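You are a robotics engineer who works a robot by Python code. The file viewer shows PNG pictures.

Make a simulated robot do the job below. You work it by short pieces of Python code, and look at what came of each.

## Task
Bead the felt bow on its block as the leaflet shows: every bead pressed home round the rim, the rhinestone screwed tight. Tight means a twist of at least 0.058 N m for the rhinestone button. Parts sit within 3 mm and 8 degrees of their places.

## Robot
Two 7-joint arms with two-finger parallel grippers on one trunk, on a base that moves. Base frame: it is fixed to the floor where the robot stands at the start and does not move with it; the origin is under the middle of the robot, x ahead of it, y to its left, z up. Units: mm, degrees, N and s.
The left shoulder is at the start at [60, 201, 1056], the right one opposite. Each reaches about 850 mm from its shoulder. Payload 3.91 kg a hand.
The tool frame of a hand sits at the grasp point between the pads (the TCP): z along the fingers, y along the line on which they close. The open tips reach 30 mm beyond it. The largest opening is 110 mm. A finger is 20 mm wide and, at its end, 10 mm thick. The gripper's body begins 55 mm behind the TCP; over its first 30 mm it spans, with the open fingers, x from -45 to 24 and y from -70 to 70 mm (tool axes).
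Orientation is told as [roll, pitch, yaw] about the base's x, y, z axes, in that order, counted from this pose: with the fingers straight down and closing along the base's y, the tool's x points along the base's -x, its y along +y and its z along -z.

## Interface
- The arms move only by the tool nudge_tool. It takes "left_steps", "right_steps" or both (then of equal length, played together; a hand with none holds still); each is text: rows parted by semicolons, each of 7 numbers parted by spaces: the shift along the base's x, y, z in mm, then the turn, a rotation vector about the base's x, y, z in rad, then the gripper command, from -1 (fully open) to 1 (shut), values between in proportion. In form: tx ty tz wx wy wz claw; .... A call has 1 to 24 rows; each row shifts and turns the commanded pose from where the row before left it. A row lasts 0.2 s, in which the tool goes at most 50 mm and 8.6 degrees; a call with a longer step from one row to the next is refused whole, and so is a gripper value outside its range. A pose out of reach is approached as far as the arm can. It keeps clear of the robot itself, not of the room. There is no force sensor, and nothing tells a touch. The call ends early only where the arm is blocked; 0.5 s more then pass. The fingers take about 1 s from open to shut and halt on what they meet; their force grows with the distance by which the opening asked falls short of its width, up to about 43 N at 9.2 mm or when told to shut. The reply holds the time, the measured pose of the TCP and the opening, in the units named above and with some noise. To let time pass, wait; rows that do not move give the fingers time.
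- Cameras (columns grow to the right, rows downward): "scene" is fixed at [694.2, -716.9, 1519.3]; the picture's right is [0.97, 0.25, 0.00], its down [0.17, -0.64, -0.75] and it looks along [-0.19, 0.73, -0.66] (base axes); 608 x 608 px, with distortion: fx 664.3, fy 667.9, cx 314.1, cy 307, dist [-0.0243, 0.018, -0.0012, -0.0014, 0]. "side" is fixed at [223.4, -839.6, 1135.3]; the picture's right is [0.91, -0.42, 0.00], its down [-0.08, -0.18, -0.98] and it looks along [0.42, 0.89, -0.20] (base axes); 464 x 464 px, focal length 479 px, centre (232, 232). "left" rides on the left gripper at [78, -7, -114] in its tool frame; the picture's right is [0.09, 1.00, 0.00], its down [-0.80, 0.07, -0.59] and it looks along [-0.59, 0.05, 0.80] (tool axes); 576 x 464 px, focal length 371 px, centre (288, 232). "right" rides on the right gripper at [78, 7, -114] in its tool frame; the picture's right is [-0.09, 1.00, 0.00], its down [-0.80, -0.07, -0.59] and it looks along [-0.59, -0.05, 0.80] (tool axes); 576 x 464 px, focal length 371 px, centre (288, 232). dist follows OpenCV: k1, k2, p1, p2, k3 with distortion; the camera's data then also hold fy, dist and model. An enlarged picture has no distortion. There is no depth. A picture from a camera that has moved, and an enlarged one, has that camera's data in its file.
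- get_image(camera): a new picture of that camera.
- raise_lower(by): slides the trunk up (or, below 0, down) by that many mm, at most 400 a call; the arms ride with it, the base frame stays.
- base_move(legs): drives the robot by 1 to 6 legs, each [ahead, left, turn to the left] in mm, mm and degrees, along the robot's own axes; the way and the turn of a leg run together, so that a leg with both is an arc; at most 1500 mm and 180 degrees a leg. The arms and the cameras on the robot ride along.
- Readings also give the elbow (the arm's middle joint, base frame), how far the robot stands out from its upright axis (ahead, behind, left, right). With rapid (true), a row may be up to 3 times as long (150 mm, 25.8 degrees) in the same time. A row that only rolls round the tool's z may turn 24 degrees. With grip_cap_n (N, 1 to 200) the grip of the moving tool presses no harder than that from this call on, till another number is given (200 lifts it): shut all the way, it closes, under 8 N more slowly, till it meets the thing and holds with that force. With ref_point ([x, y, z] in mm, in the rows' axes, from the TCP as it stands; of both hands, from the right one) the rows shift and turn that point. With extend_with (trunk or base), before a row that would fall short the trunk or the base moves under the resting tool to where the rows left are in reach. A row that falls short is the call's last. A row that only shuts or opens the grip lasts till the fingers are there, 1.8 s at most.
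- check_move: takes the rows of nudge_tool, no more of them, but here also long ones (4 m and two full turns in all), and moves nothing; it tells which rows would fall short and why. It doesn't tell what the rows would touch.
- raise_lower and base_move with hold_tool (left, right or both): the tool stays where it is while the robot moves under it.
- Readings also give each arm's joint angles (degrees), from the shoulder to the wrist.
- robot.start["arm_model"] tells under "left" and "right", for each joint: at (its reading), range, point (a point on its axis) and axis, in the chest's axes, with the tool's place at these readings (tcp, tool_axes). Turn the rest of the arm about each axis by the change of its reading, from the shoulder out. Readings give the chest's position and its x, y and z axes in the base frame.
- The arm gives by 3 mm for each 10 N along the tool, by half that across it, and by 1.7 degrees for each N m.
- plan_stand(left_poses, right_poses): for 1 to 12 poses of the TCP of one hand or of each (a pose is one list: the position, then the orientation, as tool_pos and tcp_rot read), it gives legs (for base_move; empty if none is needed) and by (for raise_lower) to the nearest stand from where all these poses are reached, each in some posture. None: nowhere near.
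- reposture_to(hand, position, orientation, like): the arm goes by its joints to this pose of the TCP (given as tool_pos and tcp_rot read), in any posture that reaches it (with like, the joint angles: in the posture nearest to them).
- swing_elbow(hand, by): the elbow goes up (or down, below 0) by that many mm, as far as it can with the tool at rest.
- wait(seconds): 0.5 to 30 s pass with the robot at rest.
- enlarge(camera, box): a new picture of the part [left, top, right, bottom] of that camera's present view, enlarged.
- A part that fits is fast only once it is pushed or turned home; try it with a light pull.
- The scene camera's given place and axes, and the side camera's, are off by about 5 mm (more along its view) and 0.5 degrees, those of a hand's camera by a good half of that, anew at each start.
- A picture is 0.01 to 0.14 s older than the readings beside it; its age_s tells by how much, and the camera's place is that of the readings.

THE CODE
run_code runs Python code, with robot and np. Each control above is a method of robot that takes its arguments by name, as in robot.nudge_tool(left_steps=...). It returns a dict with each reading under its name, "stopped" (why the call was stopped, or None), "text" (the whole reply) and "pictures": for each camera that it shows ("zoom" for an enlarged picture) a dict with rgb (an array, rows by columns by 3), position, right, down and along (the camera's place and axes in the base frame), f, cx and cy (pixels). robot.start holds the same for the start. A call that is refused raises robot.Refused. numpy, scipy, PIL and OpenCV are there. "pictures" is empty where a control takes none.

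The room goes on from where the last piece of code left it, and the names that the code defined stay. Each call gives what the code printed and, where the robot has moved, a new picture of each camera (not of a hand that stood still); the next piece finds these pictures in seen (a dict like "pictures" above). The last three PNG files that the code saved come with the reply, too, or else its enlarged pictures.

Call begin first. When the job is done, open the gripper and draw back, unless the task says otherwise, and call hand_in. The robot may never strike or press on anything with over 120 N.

Request:
begin()

```text
The code runs in /workdir/runs/start0.
time: 0.0
left_tool_pos: [431.7, 110.4, 1098.4]
left_tcp_rot: [0.0, 0.0, -0.1]
left_width: 110.0
left_joint angles: [-28.1, 20.3, -4.4, 91.2, -17.2, 77.5, 28.9]
left_elbow: [163.8, 258.2, 1372.7]
right_tool_pos: [386.5, -222.5, 1166.2]
right_tcp_rot: [0.0, 0.0, -0.2]
right_width: 110.1
right_joint angles: [-0.3, 4.7, 16.3, 91.7, -20.5, 89.8, 17.9]
right_elbow: [88.7, -317.4, 1373.6]
trunk travel left (down, up): [-500.0, 90.0]
robot x, y, heading: [-0.7, 0.8, -0.2]
stands out: [482.0, 287.0, 328.0, 388.0]
chest position: [1.3, -1.0, 1056.1]
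chest axes: [[1.0, 0.0, -0.0015], [0.0, 1.0, 0.0003], [0.0015, -0.0003, 1.0]]
at 0 s; pictures: scene, right, left, side
```

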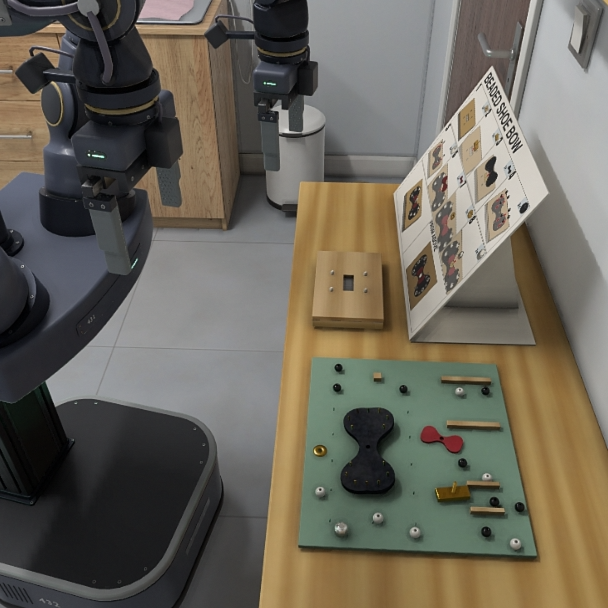

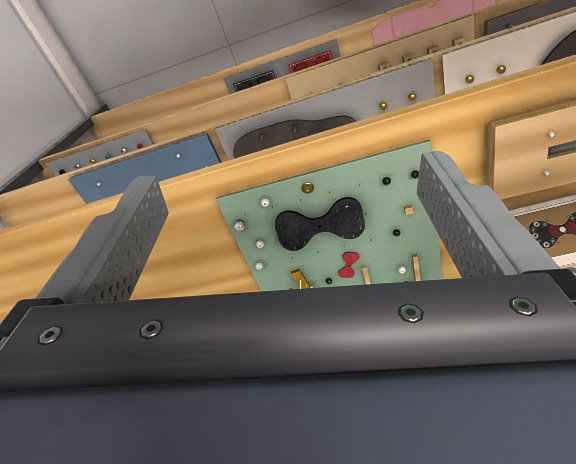

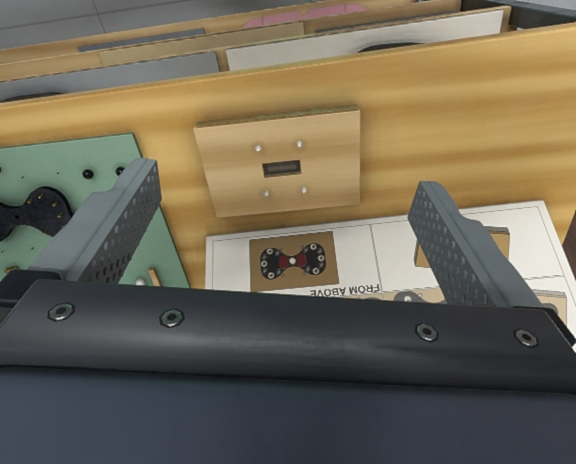

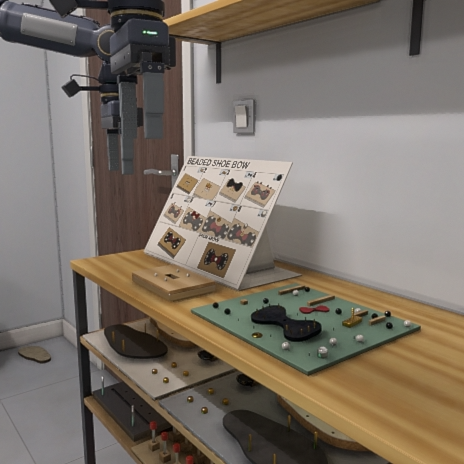

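```python
from PIL import Image
import cv2, json
def save(rgb,name,scale=1):
    im=Image.fromarray(np.asarray(rgb).astype(np.uint8))
    if scale!=1: im=im.resize((int(im.width*scale),int(im.height*scale)),Image.LANCZOS)
    im.save(name)
print({k:v for k,v in robot.start.items() if k not in('pictures','text')})
r=robot.enlarge(camera='side',box=[140,150,300,310]); save(r['pictures']['zoom']['rgb'],'a.png'); print(r['text'])
r=robot.enlarge(camera='scene',box=[340,60,590,320]); save(r['pictures']['zoom']['rgb'],'b.png')
r=robot.enlarge(camera='scene',box=[290,330,550,590]); save(r['pictures']['zoom']['rgb'],'c.png')
print({k:(v if k!='rgb' else v.shape) for k,v in r['pictures']['zoom'].items()})
```

```text
{'stopped': None, 'time': 0.0, 'left_tool_pos': [431.7, 110.4, 1098.4], 'left_tcp_rot': [0.0, 0.0, -0.1], 'left_width': 110.0, 'left_joint angles': [-28.1, 20.3, -4.4, 91.2, -17.2, 77.5, 28.9], 'left_elbow': [163.8, 258.2, 1372.7], 'right_tool_pos': [386.5, -222.5, 1166.2], 'right_tcp_rot': [0.0, 0.0, -0.2], 'right_width': 110.1, 'right_joint angles': [-0.3, 4.7, 16.3, 91.7, -20.5, 89.8, 17.9], 'right_elbow': [88.7, -317.4, 1373.6], 'trunk travel left (down, up)': [-500.0, 90.0], 'robot x, y, heading': [-0.7, 0.8, -0.2], 'stands out': [482.0, 287.0, 328.0, 388.0], 'chest position': [1.3, -1.0, 1056.1], 'chest axes': [[1.0, 0.0, -0.0015], [0.0, 1.0, 0.0003], [0.0015, -0.0003, 1.0]], 'arm_model': {'left': {'at': [-28.08, 20.28, -4.37, 91.22, -17.2, 77.46, 28.94], 'range': [[-129.0, 129.0], [-84.0, 118.0], [-147.0, 147.0], [2.0, 152.0], [-164.0, 164.0], [-115.0, 115.0], [-172.0, 172.0]], 'point': [[58.7, 146.5, -150.9], [58.5, 201.7, 0.3], [89.3, 218.8, 95.3], [161.4, 258.7, 317.1], [246.7, 211.6, 295.6], [428.0, 111.3, 250.0], [428.2, 111.3, 180.0]], 'axis': [[-0.0014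, 0.3432, 0.9393], [0.4712, 0.8287, -0.3021], [-0.3044, -0.1687, -0.9375], [0.4066, 0.867, -0.288], [-0.8547, 0.4724, 0.2153], [0.4839, 0.8751, 0.0007], [-0.0021, 0.0003, 1.0]], 'slides': [False, False, False, False, False, False, False], 'tcp': [428.4, 111.3, 45.0], 'tool_axes': [[-1.0, 0.0, -0.0021], [0.0, 1.0, -0.0003], [0.0021, -0.0003, -1.0]]}, 'right': {'at': [-0.28, 4.67, 16.33, 91.69, -20.5, 89.75, 17.86], 'range': [[-129.0, 129.0], [-84.0, 118.0], [-147.0, 147.0], [2.0, 152.0], [-164.0, 164.0], [-115.0, 115.0], [-172.0, 172.0]], 'point': [[58.7, -146.0, -150.8], [58.5, -201.1, 0.4], [66.6, -235.7, 95.3], [85.5, -316.4, 316.9], [180.6, -285.9, 316.8], [382.6, -221.2, 316.4], [382.8, -221.2, 246.4]], 'axis': [[0.0014, 0.3426, -0.9395], [-0.0053, 0.9395, 0.3426], [0.0801, -0.3411, 0.9366], [-0.2854, 0.8924, 0.3494], [0.9523, 0.3052, -0.0018], [-0.3052, 0.9523, -0.0008], [0.0027, 0.0, -1.0]], 'slides': [False, False, False, False, False, False, False], 'tcp': [383.2, -221.2, 111.4], 'tool_axes': [[-1.0, 0.0016, -0.0027], [0.0016, 1.0, 0.0], [0.0027, 0.0, -1.0]]}}}
2.90 times; it has an f, cx and cy of its own
{'position': array([ 694.2, -716.9, 1519.3]), 'right': array([0.9678, 0.2518, 0.    ]), 'down': array([ 0.1658, -0.6375, -0.7524]), 'along': array([-0.1894,  0.7281, -0.6587]), 'f': 1541.0, 'cx': 55.8, 'cy': -51.9, 'age_s': 0.039, 'rgb': (608, 608, 3)}
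at 0 s; pictures: a.png, b.png, c.png
```

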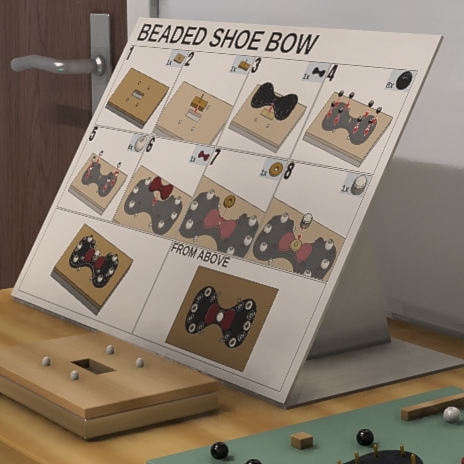

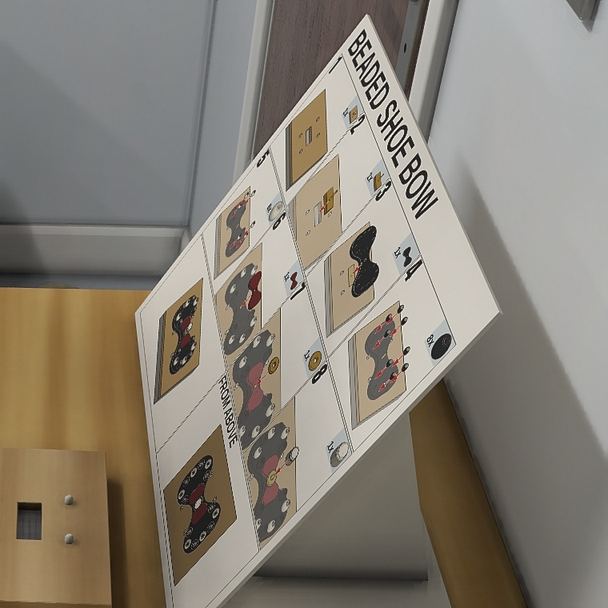

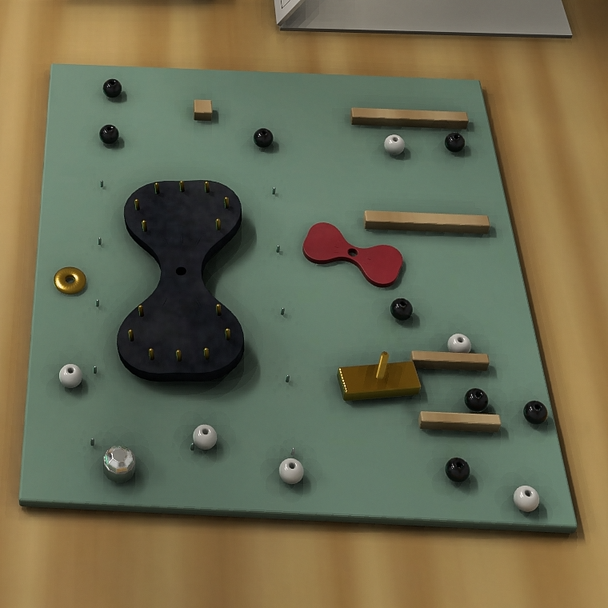

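```python
r=robot.enlarge(camera='side',box=[165,160,235,230]); save(r['pictures']['zoom']['rgb'],'a.png',2)
r=robot.enlarge(camera='side',box=[215,160,290,235]); save(r['pictures']['zoom']['rgb'],'b.png',2)
r=robot.enlarge(camera='side',box=[185,205,265,285]); save(r['pictures']['zoom']['rgb'],'c.png',2)
```

```text
at 0 s; pictures: a.png, b.png, c.png
```

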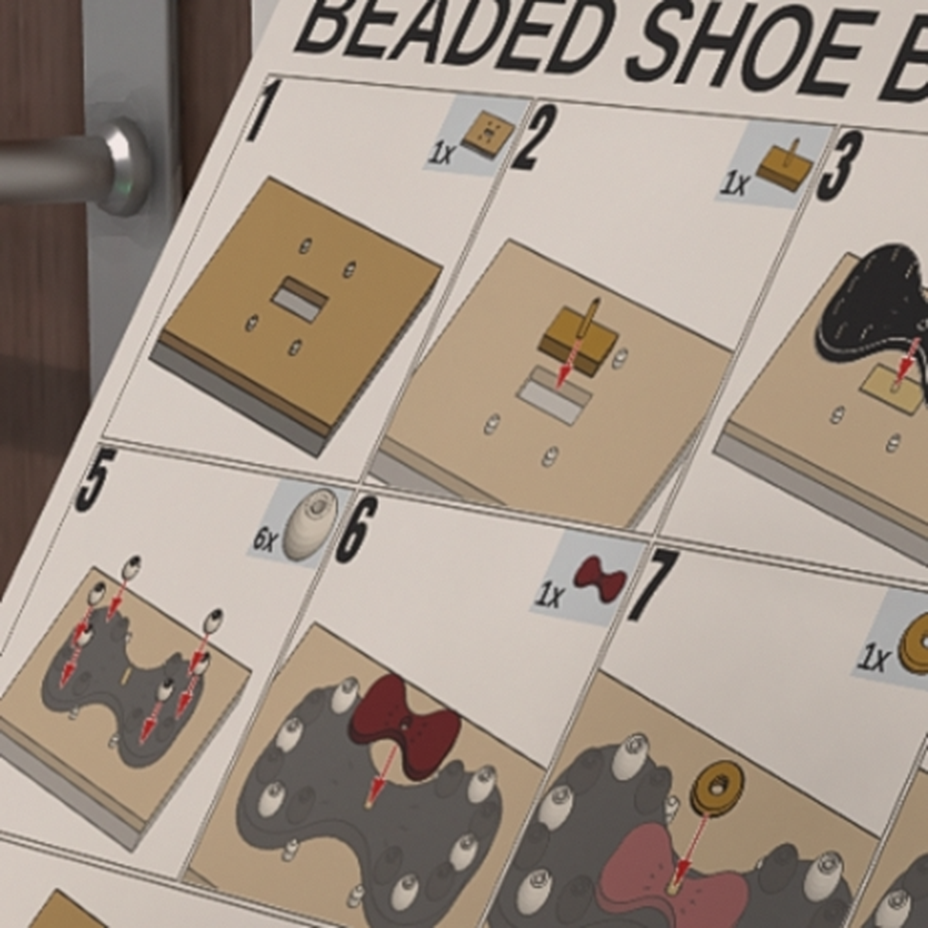

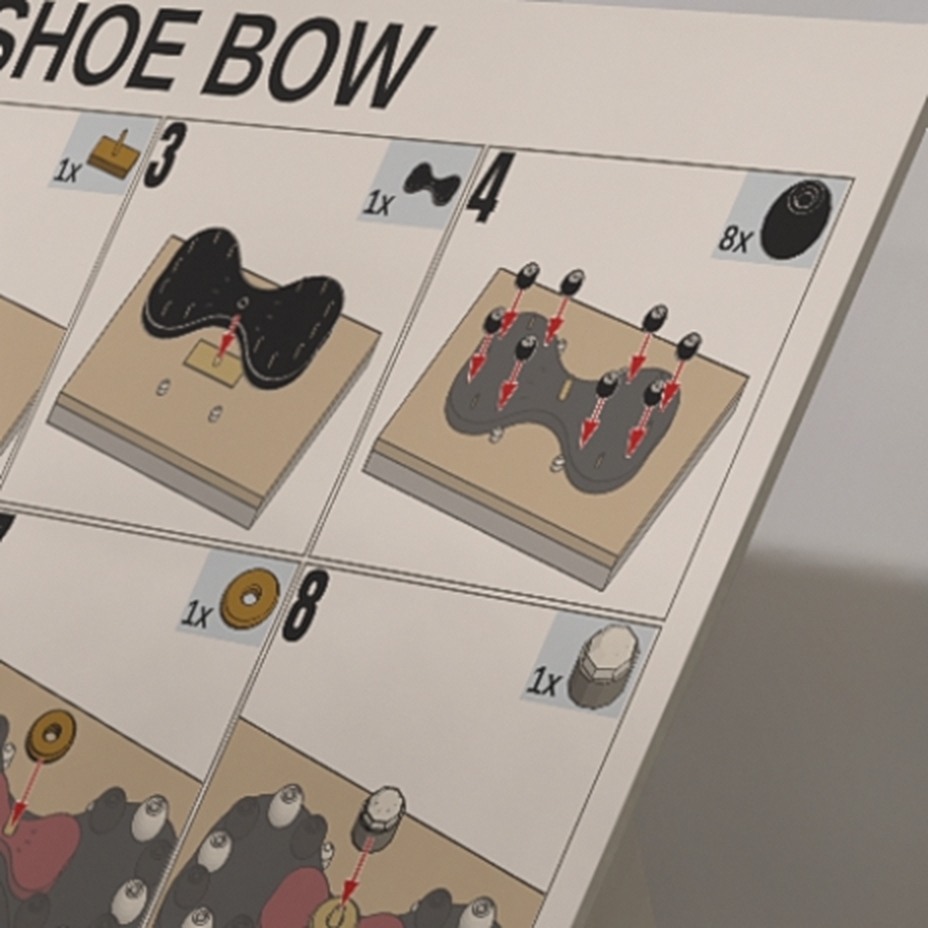

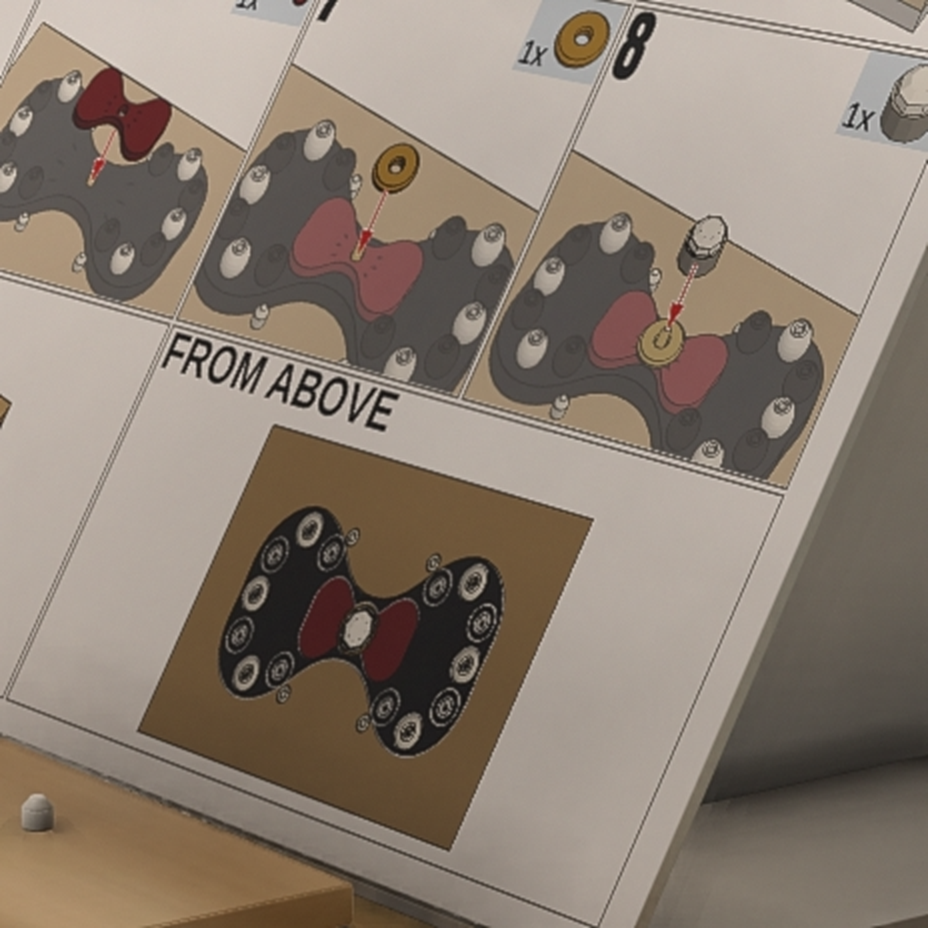

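```python
import time
from scipy.spatial.transform import Rotation as Rot
from scipy.optimize import least_squares
def ray(p,u,v):
    fx=p['f']; fy=p.get('fy',fx)
    x=(u-p['cx'])/fx; y=(v-p['cy'])/fy
    if p.get('dist') is not None:
        pt=cv2.undistortPoints(np.array([[[u,v]]],float),np.array([[fx,0,p['cx']],[0,fy,p['cy']],[0,0,1]]),np.array(p['dist'],float))[0,0]
        x,y=pt
    d=np.array(p['along'])+x*np.array(p['right'])+y*np.array(p['down'])
    return np.array(p['position'],float),d/np.linalg.norm(d)
def onz(p,u,v,z):
    o,d=ray(p,u,v); return o+d*(z-o[2])/d[2]
def proj(p,X):
    X=np.asarray(X,float)-p['position']
    z=X@p['along']; x=X@p['right']/z; y=X@p['down']/z
    if p.get('dist') is not None:
        k1,k2,p1,p2,k3=p['dist']; r2=x*x+y*y; k=1+k1*r2+k2*r2*r2+k3*r2**3
        x,y=x*k+2*p1*x*y+p2*(r2+2*x*x), y*k+p1*(r2+2*y*y)+2*p2*x*y
    return np.stack([p['cx']+p['f']*x,p['cy']+p.get('fy',p['f'])*y],-1)
def tri(obs):
    A=np.zeros((3,3));b=np.zeros(3);rs=[ray(*o) for o in obs]
    for o,d in rs:
        M=np.eye(3)-np.outer(d,d);A+=M;b+=M@o
    X=np.linalg.solve(A,b)
    return X,[round(float(np.linalg.norm(np.cross(X-o,d))),2) for o,d in rs]
np.set_printoptions(precision=2,suppress=True,linewidth=150)
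P=robot.start['pictures']
for k in P: print(k,{a:b for a,b in P[k].items() if a!='rgb'})
print('washer',tri([(P['scene'],320,450),(P['side'],257,335),(P['right'],307,187)]))
print('stone',tri([(P['scene'],341,528),(P['side'],286,346),(P['right'],238,226)]))
print('tray corner',tri([(P['scene'],299,545),(P['side'],309,372),(P['right'],217,197)]))
print('pocket',tri([(P['scene'],348,283),(P['side'],172,276),(P['left'],281,167)]))
print('leaf top',tri([(P['scene'],548,193),(P['side'],293,162)]),tri([(P['scene'],492,66),(P['side'],188,155)]))
print('leaf bot',tri([(P['scene'],410,340),(P['side'],239,289),(P['left'],206,237)]))
```

```text
scene {'position': array([ 694.2, -716.9, 1519.3]), 'right': array([0.97, 0.25, 0.  ]), 'down': array([ 0.17, -0.64, -0.75]), 'along': array([-0.19,  0.73, -0.66]), 'f': 664.3, 'cx': 314.1, 'cy': 307.0, 'fy': 667.9, 'dist': array([-0.02,  0.02, -0.  , -0.  ,  0.  ]), 'model': 'radial', 'age_s': 0.039}
right {'position': array([ 307.8, -215.8, 1278.4]), 'right': array([ 0.09,  1.  , -0.  ]), 'down': array([ 0.8 , -0.07,  0.59]), 'along': array([ 0.59, -0.05, -0.81]), 'f': 371.2, 'cx': 288.0, 'cy': 232.0, 'age_s': 0.028}
left {'position': array([ 355.1,  104.1, 1212.9]), 'right': array([-0.09,  1.  ,  0.  ]), 'down': array([0.8 , 0.07, 0.59]), 'along': array([ 0.59,  0.05, -0.8 ]), 'f': 371.2, 'cx': 288.0, 'cy': 232.0, 'age_s': 0.029}
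side {'position': array([ 223.4, -839.6, 1135.3]), 'right': array([ 0.91, -0.42,  0.  ]), 'down': array([-0.08, -0.18, -0.98]), 'along': array([ 0.42,  0.89, -0.2 ]), 'f': 478.9, 'cx': 232.0, 'cy': 232.0, 'age_s': 0.026}
washer (array([ 566.77, -210.91,  823.29]), [4.38, 4.91, 1.73])
stone (array([ 599.79, -306.04,  837.31]), [26.16, 36.72, 14.89])
tray corner (array([ 575.64, -341.5 ,  818.72]), [4.11, 3.85, 2.06])
pocket (array([534.62, 112.85, 839.03]), [4.8, 7.36, 5.93])
leaf top (array([ 796.04,   60.99, 1077.71]), [3.9, 3.9]) (array([ 702.56,  469.53, 1078.22]), [6.65, 6.65])
leaf bot (array([651.47,  23.44, 821.96]), [4.24, 7.04, 6.62])
at 0 s; pictures: none, as the robot has not moved
```

```python
R0=np.diag([-1.,1,-1])
def Rof(rpy): return Rot.from_euler('xyz',rpy,degrees=True).as_matrix()@R0
def rpyof(R): return Rot.from_matrix(R@R0.T).as_euler('xyz',degrees=True)
S={'last':robot.start,'grip':{'left':-1.,'right':-1.}}
def upd(r):
    if 'left_tool_pos' in r: S['last']=r
    return r
def pose(h,r=None):
    r=r or S['last']; return np.array(r[h+'_tool_pos'],float),np.array(r[h+'_tcp_rot'],float)
def show(h,r=None):
    r=r or S['last']; print(h,'t',r['time'],r[h+'_tool_pos'],r[h+'_tcp_rot'],'w',r[h+'_width'],'stopped:',r['stopped'])
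def rows_txt(rows): return '; '.join(' '.join('%.5f'%x for x in row) for row in rows)
def send(h,rows,**kw):
    r=None
    for i in range(0,len(rows),24):
        r=upd(robot.nudge_tool(**{h+'_steps':rows_txt(rows[i:i+24])},**kw))
        if r['stopped']: print('STOPPED',r['stopped']); break
    S['grip'][h]=rows[-1][6]
    return r
def mkrows(h,dp,dw=(0,0,0),step=25,astep=6,g=None,n=None):
    dp=np.array(dp,float);dw=np.array(dw,float)
    n=n or max(1,int(np.ceil(np.linalg.norm(dp)/step)),int(np.ceil(np.degrees(np.linalg.norm(dw))/astep)))
    g=S['grip'][h] if g is None else g
    return [list(dp/n)+list(dw/n)+[g] for _ in range(n)]
def goto(h,p=None,rpy=None,step=25,astep=6,g=None,**kw):
    p0,e0=pose(h)
    dp=np.zeros(3) if p is None else np.array(p,float)-p0
    dw=np.zeros(3) if rpy is None else Rot.from_matrix(Rof(rpy)@Rof(e0).T).as_rotvec()
    return send(h,mkrows(h,dp,dw,step,astep,g),**kw)
def rel(h,dp,dw=(0,0,0),step=25,astep=6,g=None,**kw): return send(h,mkrows(h,dp,dw,step,astep,g),**kw)
r=goto('right',[590,-190,1030],[0,0,0]); show('right'); print(r['text']); print(r.keys())
```

```text
right t 3.1 [590.9, -189.1, 1029.0] [0.0, 0.1, -0.2] w 110.1 stopped: None
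time: 3.1
left_tool_pos: [431.8, 110.5, 1098.2]
left_tcp_rot: [0.0, 0.1, -0.1]
left_width: 110.0
left_joint angles: [-28.1, 20.2, -4.4, 91.3, -17.2, 77.5, 29.0]
left_elbow: [163.8, 258.2, 1372.7]
right_tool_pos: [590.9, -189.1, 1029.0]
right_tcp_rot: [0.0, 0.1, -0.2]
right_width: 110.1
right_joint angles: [-1.8, 43.6, 11.8, 61.8, -28.2, 80.4, 16.9]
right_elbow: [291.2, -277.3, 1290.5]
right joints allow a turn about the tool's z of: [190.0, -200.0]
trunk travel left (down, up): [-500.0, 90.0]
robot x, y, heading: [-0.7, 0.8, -0.2]
stands out: [637.0, 287.0, 328.0, 351.0]
chest position: [2.5, -0.5, 1055.6]
chest axes: [[1.0, 0.0, -0.0021], [0.0, 1.0, 0.0002], [0.0021, -0.0002, 1.0]]
dict_keys(['stopped', 'text', 'time', 'left_tool_pos', 'left_tcp_rot', 'left_width', 'left_joint angles', 'left_elbow', 'right_tool_pos', 'right_tcp_rot', 'right_width', 'right_joint angles', 'right_elbow', "right joints allow a turn about the tool's z of", 'trunk travel left (down, up)', 'robot x, y, heading', 'stands out', 'chest position', 'chest axes', 'pictures'])
at 3 s; pictures: scene, right, side
```

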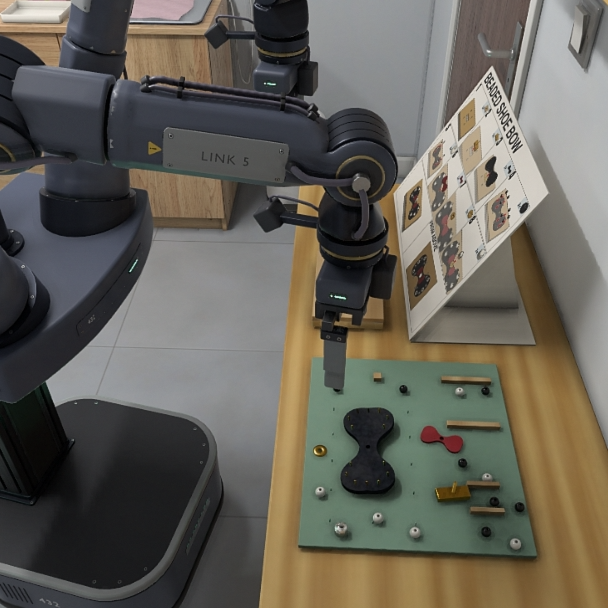

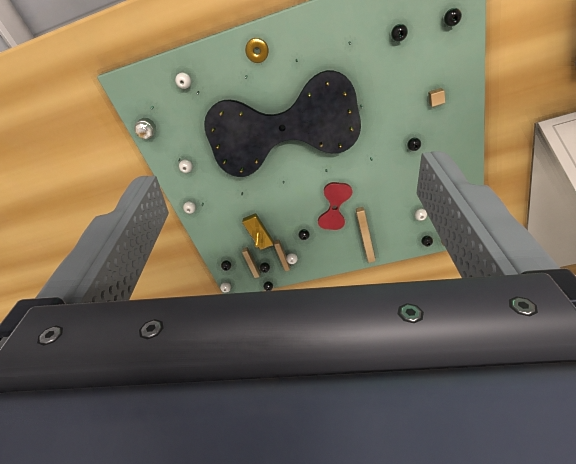

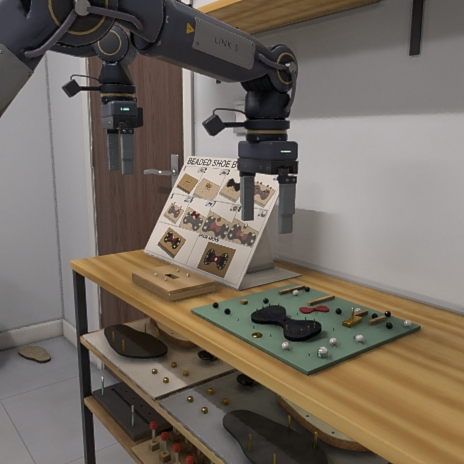

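```python
def zoom(cam,box,name=None,scale=1):
    r=robot.enlarge(camera=cam,box=[int(round(b)) for b in box]); p=r['pictures']['zoom']
    if name: save(p['rgb'],name,scale)
    return p
z1=zoom('right',[190,30,380,190],'a.png',1.6)
z2=zoom('right',[200,170,390,300],'b.png',1.6)
z3=zoom('right',[100,30,280,220],'c.png',1.6)
print(z1['rgb'].shape,z2['rgb'].shape,z3['rgb'].shape)
```

```text
(464, 576, 3) (464, 576, 3) (464, 576, 3)
at 3 s; pictures: a.png, b.png, c.png
```

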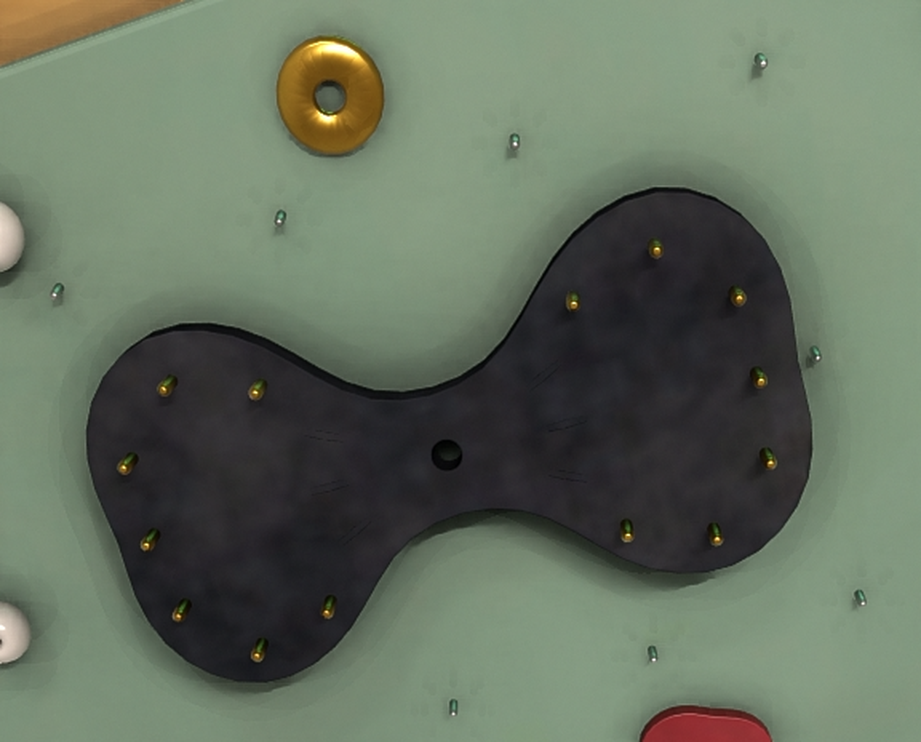

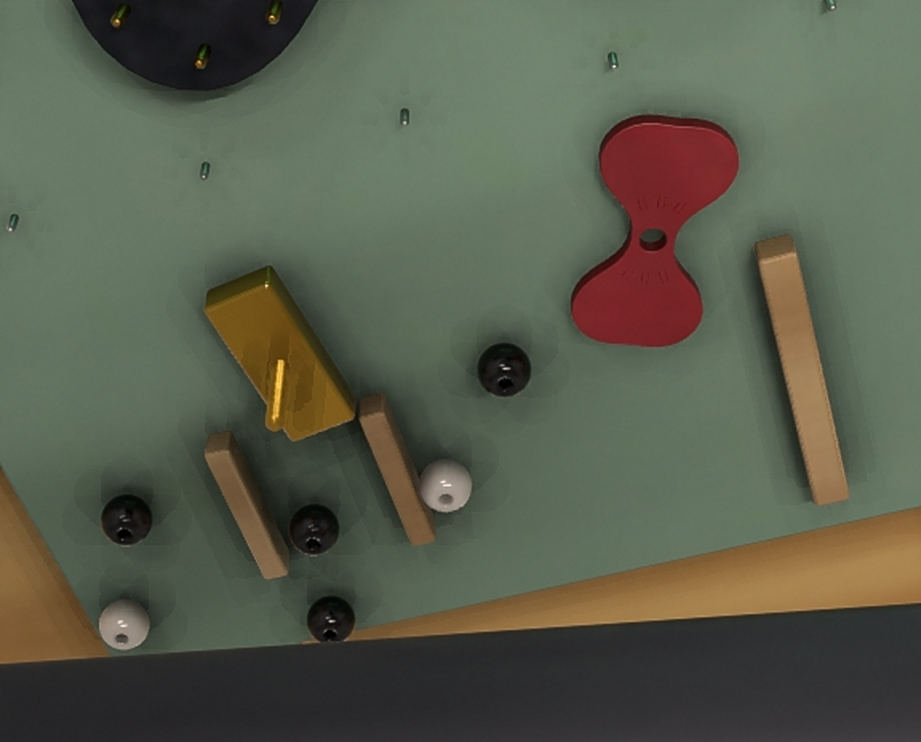

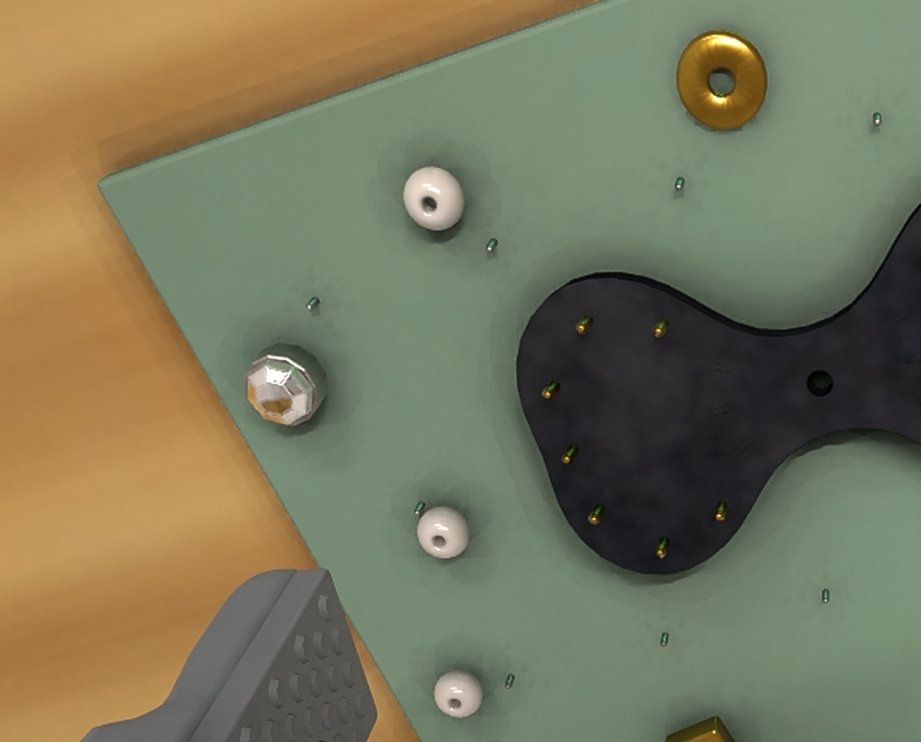

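```python
sc=seen['scene']; sd=seen['side']; rt=seen['right']
print({k:v for k,v in rt.items() if k!='rgb'})
for nm,uv0,uv1 in [('washer',(307,187),(257,49)),('hole',(319,227),(282,128)),('stone',(238,226),(144,129)),('corner',(217,197),(99,75)),('w1',(265,202),(183,80))]:
    print(nm,tri([(P['right'],*uv0),(rt,*uv1)]))
for uv in [(299,182),(261,607),(536,558),(299,547),(313,358),(496,364),(520,507),(516,544),(486,391),(316,252),(381,253),(383,320),(312,318)]:
    print(uv,onz(sc,*uv,820))
for z in (200,250,300): print(z,onz(sc,216,450,z),onz(sc,130,598,z),onz(sc,180,412,z))
for uv in [(268,286),(225,288),(427,240),(453,17),(144,129)]: print(uv,onz(rt,*uv,826))
```

```text
{'position': array([ 511.1, -184.3, 1141.2]), 'right': array([0.09, 1.  , 0.  ]), 'down': array([ 0.8 , -0.07,  0.59]), 'along': array([ 0.59, -0.05, -0.8 ]), 'f': 371.2, 'cx': 288.0, 'cy': 232.0, 'age_s': 0.038}
washer (array([ 565.29, -212.79,  825.28]), [0.17, 0.17])
hole (array([ 624.1 , -199.26,  840.65]), [0.1, 0.1])
stone (array([ 617.59, -317.85,  832.12]), [0.21, 0.21])
corner (array([ 572.74, -342.75,  821.98]), [1.28, 1.28])
w1 (array([ 581.1 , -273.75,  831.04]), [0.58, 0.58])
(299, 182) [366.89 419.69 820.  ]
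(261, 607) [ 559.77 -422.82  820.  ]
(536, 558) [ 841.87 -293.43  820.  ]
(299, 547) [ 580.32 -346.73  820.  ]
(313, 358) [520.07 -53.91 820.  ]
(496, 364) [781.89   1.24 820.  ]
(520, 507) [ 822.51 -231.54  820.  ]
(516, 544) [ 819.45 -281.6   820.  ]
(486, 391) [771.04 -55.34 820.  ]
(316, 252) [459.51 198.68 820.  ]
(381, 253) [571.06 224.73 820.  ]
(383, 320) [605.18  53.48 820.  ]
(312, 318) [496.5   30.03 820.  ]
200 [216.6  174.47 200.  ] [ 179.02 -211.75  200.  ] [ 85.09 262.25 200.  ]
250 [234.7  140.69 250.  ] [ 198.54 -230.89  250.  ] [108.18 225.15 250.  ]
300 [252.8  106.91 300.  ] [ 218.07 -250.04  300.  ] [131.26 188.04 300.  ]
(268, 286) [ 819.38 -235.48  826.  ]
(225, 288) [ 818.02 -286.7   826.  ]
(427, 240) [766.72 -57.3  826.  ]
(453, 17) [556.89 -65.52 826.  ]
(144, 129) [ 619.57 -320.29  826.  ]
at 3 s; pictures: none, as the robot has not moved
```

```python
TH=12.9
Rt=Rot.from_euler('z',TH,degrees=True).as_matrix()
def T2B(p): return Rt@np.array(p,float)
def B2T(p): return Rt.T@np.array(p,float)
# wall shelf estimate
for uv in [(218,83),(218,42),(415,55)]:
    o,d=ray(sd,*uv); o=B2T(o); d=B2T(d); print(uv,o+d*(860-o[0])/d[0])
r=goto('right',[480,-200,1080]); show('right')
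r=upd(robot.base_move(legs=[[0,0,13.1],[0,-130,0],[90,0,0]])); print(r['text'])
```

```text
(218, 83) [ 860.    257.62 1281.86]
(218, 42) [ 860.    256.57 1390.28]
(415, 55) [ 860.   -348.6  1280.83]
right t 4.6 [479.0, -200.6, 1082.1] [0.0, 0.0, -0.2] w 110.1 stopped: None
time: 7.7
left_tool_pos: [513.1, 101.1, 1098.1]
left_tcp_rot: [-0.1, 0.2, 13.1]
left_width: 110.0
left_joint angles: [-28.1, 20.3, -4.4, 91.2, -17.2, 77.5, 28.9]
left_elbow: [217.4, 186.4, 1375.9]
right_tool_pos: [628.5, -192.1, 1080.5]
right_tcp_rot: [0.0, 0.1, 12.9]
right_width: 110.1
right_joint angles: [-1.5, 22.6, 12.8, 85.7, -24.9, 78.3, 20.1]
right_elbow: [370.4, -359.4, 1349.4]
trunk travel left (down, up): [-500.0, 90.0]
robot x, y, heading: [114.8, -102.8, 13.0]
stands out: [528.0, 287.0, 328.0, 378.0]
chest position: [119.8, -104.1, 1055.5]
chest axes: [[0.9742, 0.2256, -0.0024], [-0.2256, 0.9742, 0.0003], [0.0023, 0.0003, 1.0]]
at 8 s; pictures: scene, right, left, side
```

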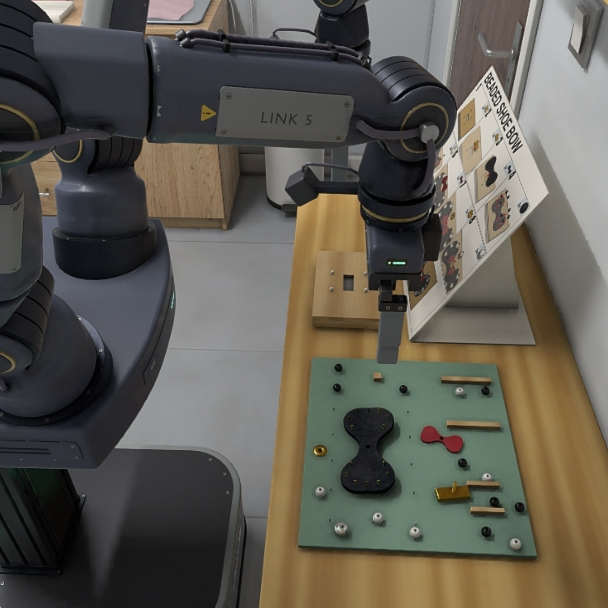

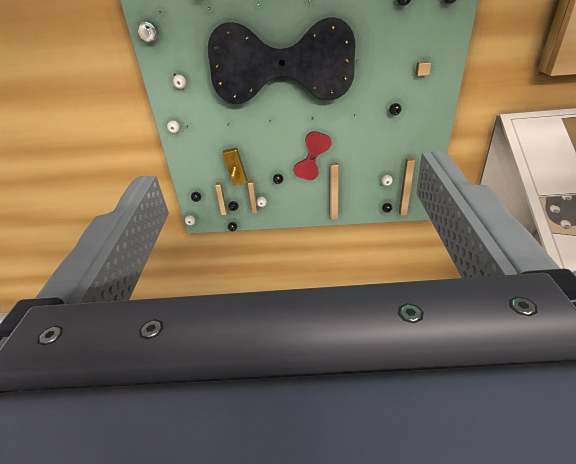

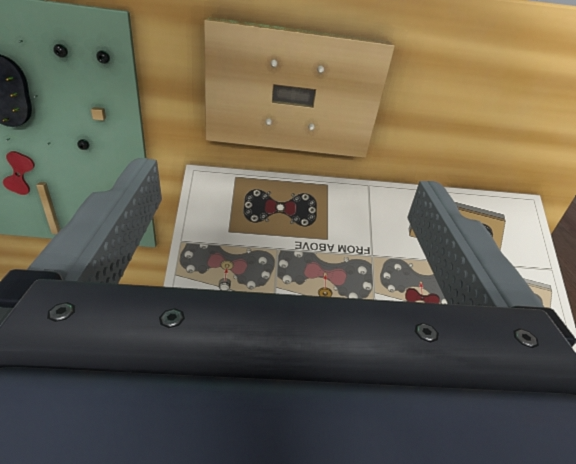

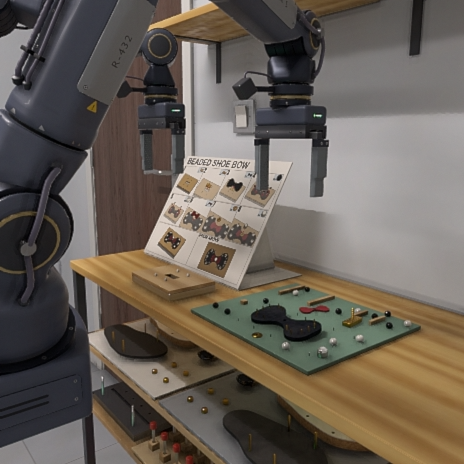

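```python
p=zoom('left',[225,165,335,250]); save(np.rot90(p['rgb'],2),'a.png',1.6)
p=zoom('left',[235,45,355,145]); save(np.rot90(p['rgb'],2),'b.png',1.6)
p=zoom('left',[175,225,385,310]); save(np.rot90(p['rgb'],2),'c.png',1.6)
```

```text
at 8 s; pictures: a.png, b.png, c.png
```

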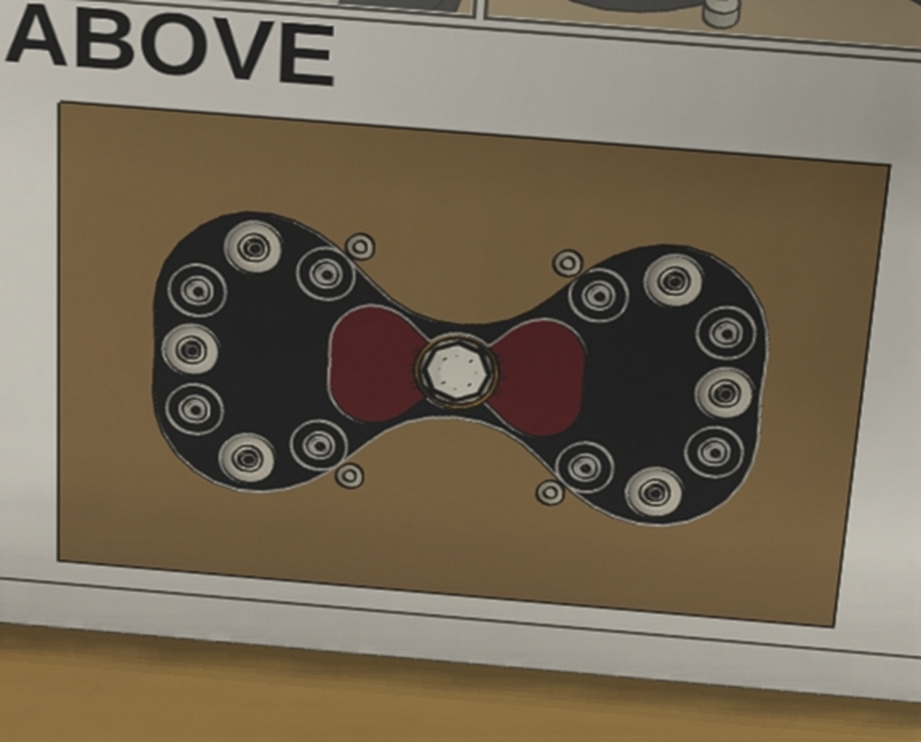

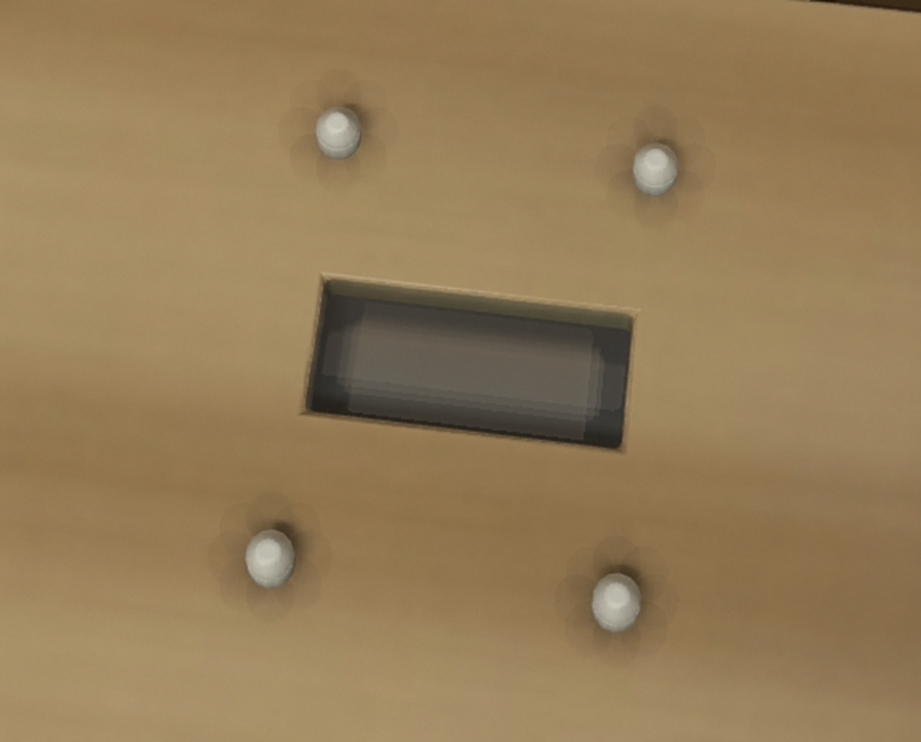

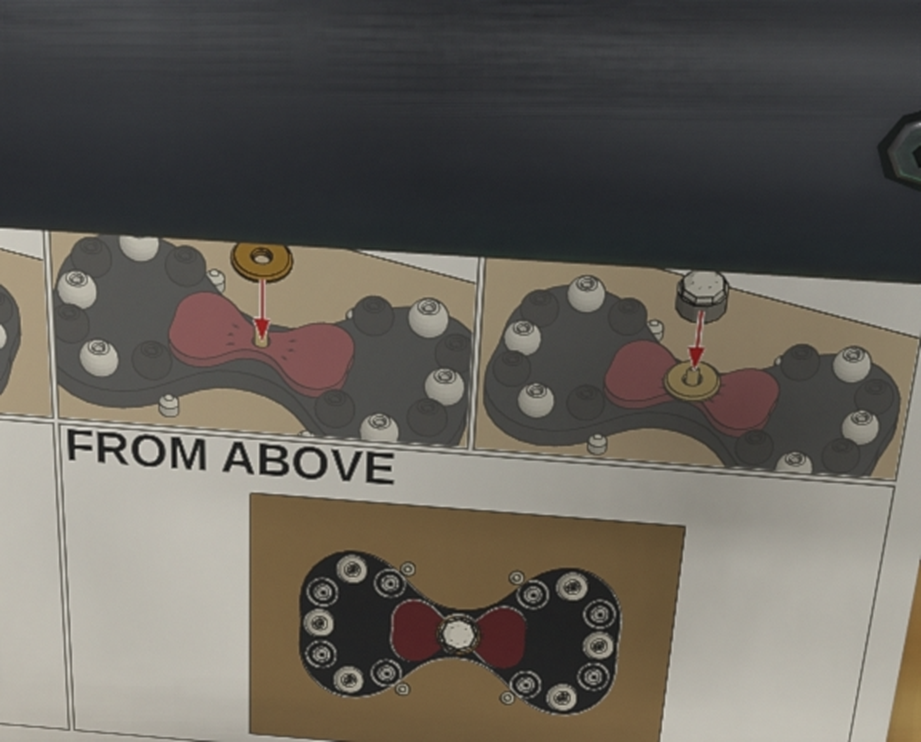

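```python
r=goto('left',T2B([430,200,1100]),[0,0,TH]); show('left')
r=goto('right',T2B([570,-330,1000]),[0,0,TH]); show('right')
for i in range(6):
    r=upd(robot.get_image(camera='right')); p=r['pictures']['right']
    print(list(r.keys()) if i==0 else '', p['position'],p['along']*1000, r.get('right_tool_pos'))
for i in range(6):
    r=upd(robot.wait(seconds=0.5)); print(r['right_tool_pos'],r['right_tcp_rot'],r['right_width'],r['chest position'],r['robot x, y, heading'])
p=zoom('right',[200,100,296,177]); print({k:v for k,v in p.items() if k!='rgb'})
```

```text
left t 10.7 [372.7, 291.1, 1100.8] [-0.1, 0.1, 13.1] w 110.0 stopped: None
right t 12.0 [630.4, -194.3, 998.7] [0.0, 0.1, 12.9] w 110.1 stopped: None
['stopped', 'text', 'taken', 'pictures'] [ 552.4 -206.6 1110.9] [ 588.8   80.3 -804.3] None
 [ 552.4 -206.6 1110.9] [ 588.8   80.3 -804.3] None
 [ 552.4 -206.6 1110.9] [ 588.8   80.3 -804.3] None
 [ 552.4 -206.6 1110.9] [ 588.8   80.3 -804.3] None
 [ 552.4 -206.6 1110.9] [ 588.8   80.3 -804.3] None
 [ 552.4 -206.6 1110.9] [ 588.8   80.3 -804.3] None
[631.0, -194.4, 998.9] [0.0, 0.1, 12.9] 110.1 [118.4, -105.1, 1054.7] [114.7, -102.8, 13.0]
[631.0, -194.4, 999.0] [0.0, 0.1, 12.9] 110.1 [118.4, -105.1, 1054.7] [114.7, -102.8, 13.0]
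[631.0, -194.4, 999.0] [0.0, 0.1, 12.9] 110.1 [118.4, -105.1, 1054.7] [114.7, -102.8, 13.0]
[631.0, -194.4, 999.0] [0.0, 0.1, 12.9] 110.1 [118.4, -105.1, 1054.7] [114.7, -102.8, 13.0]
[631.0, -194.4, 999.0] [0.0, 0.1, 12.9] 110.1 [118.4, -105.1, 1054.7] [114.7, -102.8, 13.0]
[631.0, -194.4, 999.0] [0.0, 0.1, 12.9] 110.1 [118.4, -105.1, 1054.7] [114.7, -102.8, 13.0]
{'position': array([ 551.4, -206.9, 1110.5]), 'right': array([-0.14,  0.99,  0.  ]), 'down': array([0.8 , 0.11, 0.59]), 'along': array([ 0.59,  0.08, -0.8 ]), 'f': 2226.9, 'cx': 528.0, 'cy': 793.0, 'age_s': 0.016}
at 15 s; pictures: scene, right, left, side, 033_zoom.png
```

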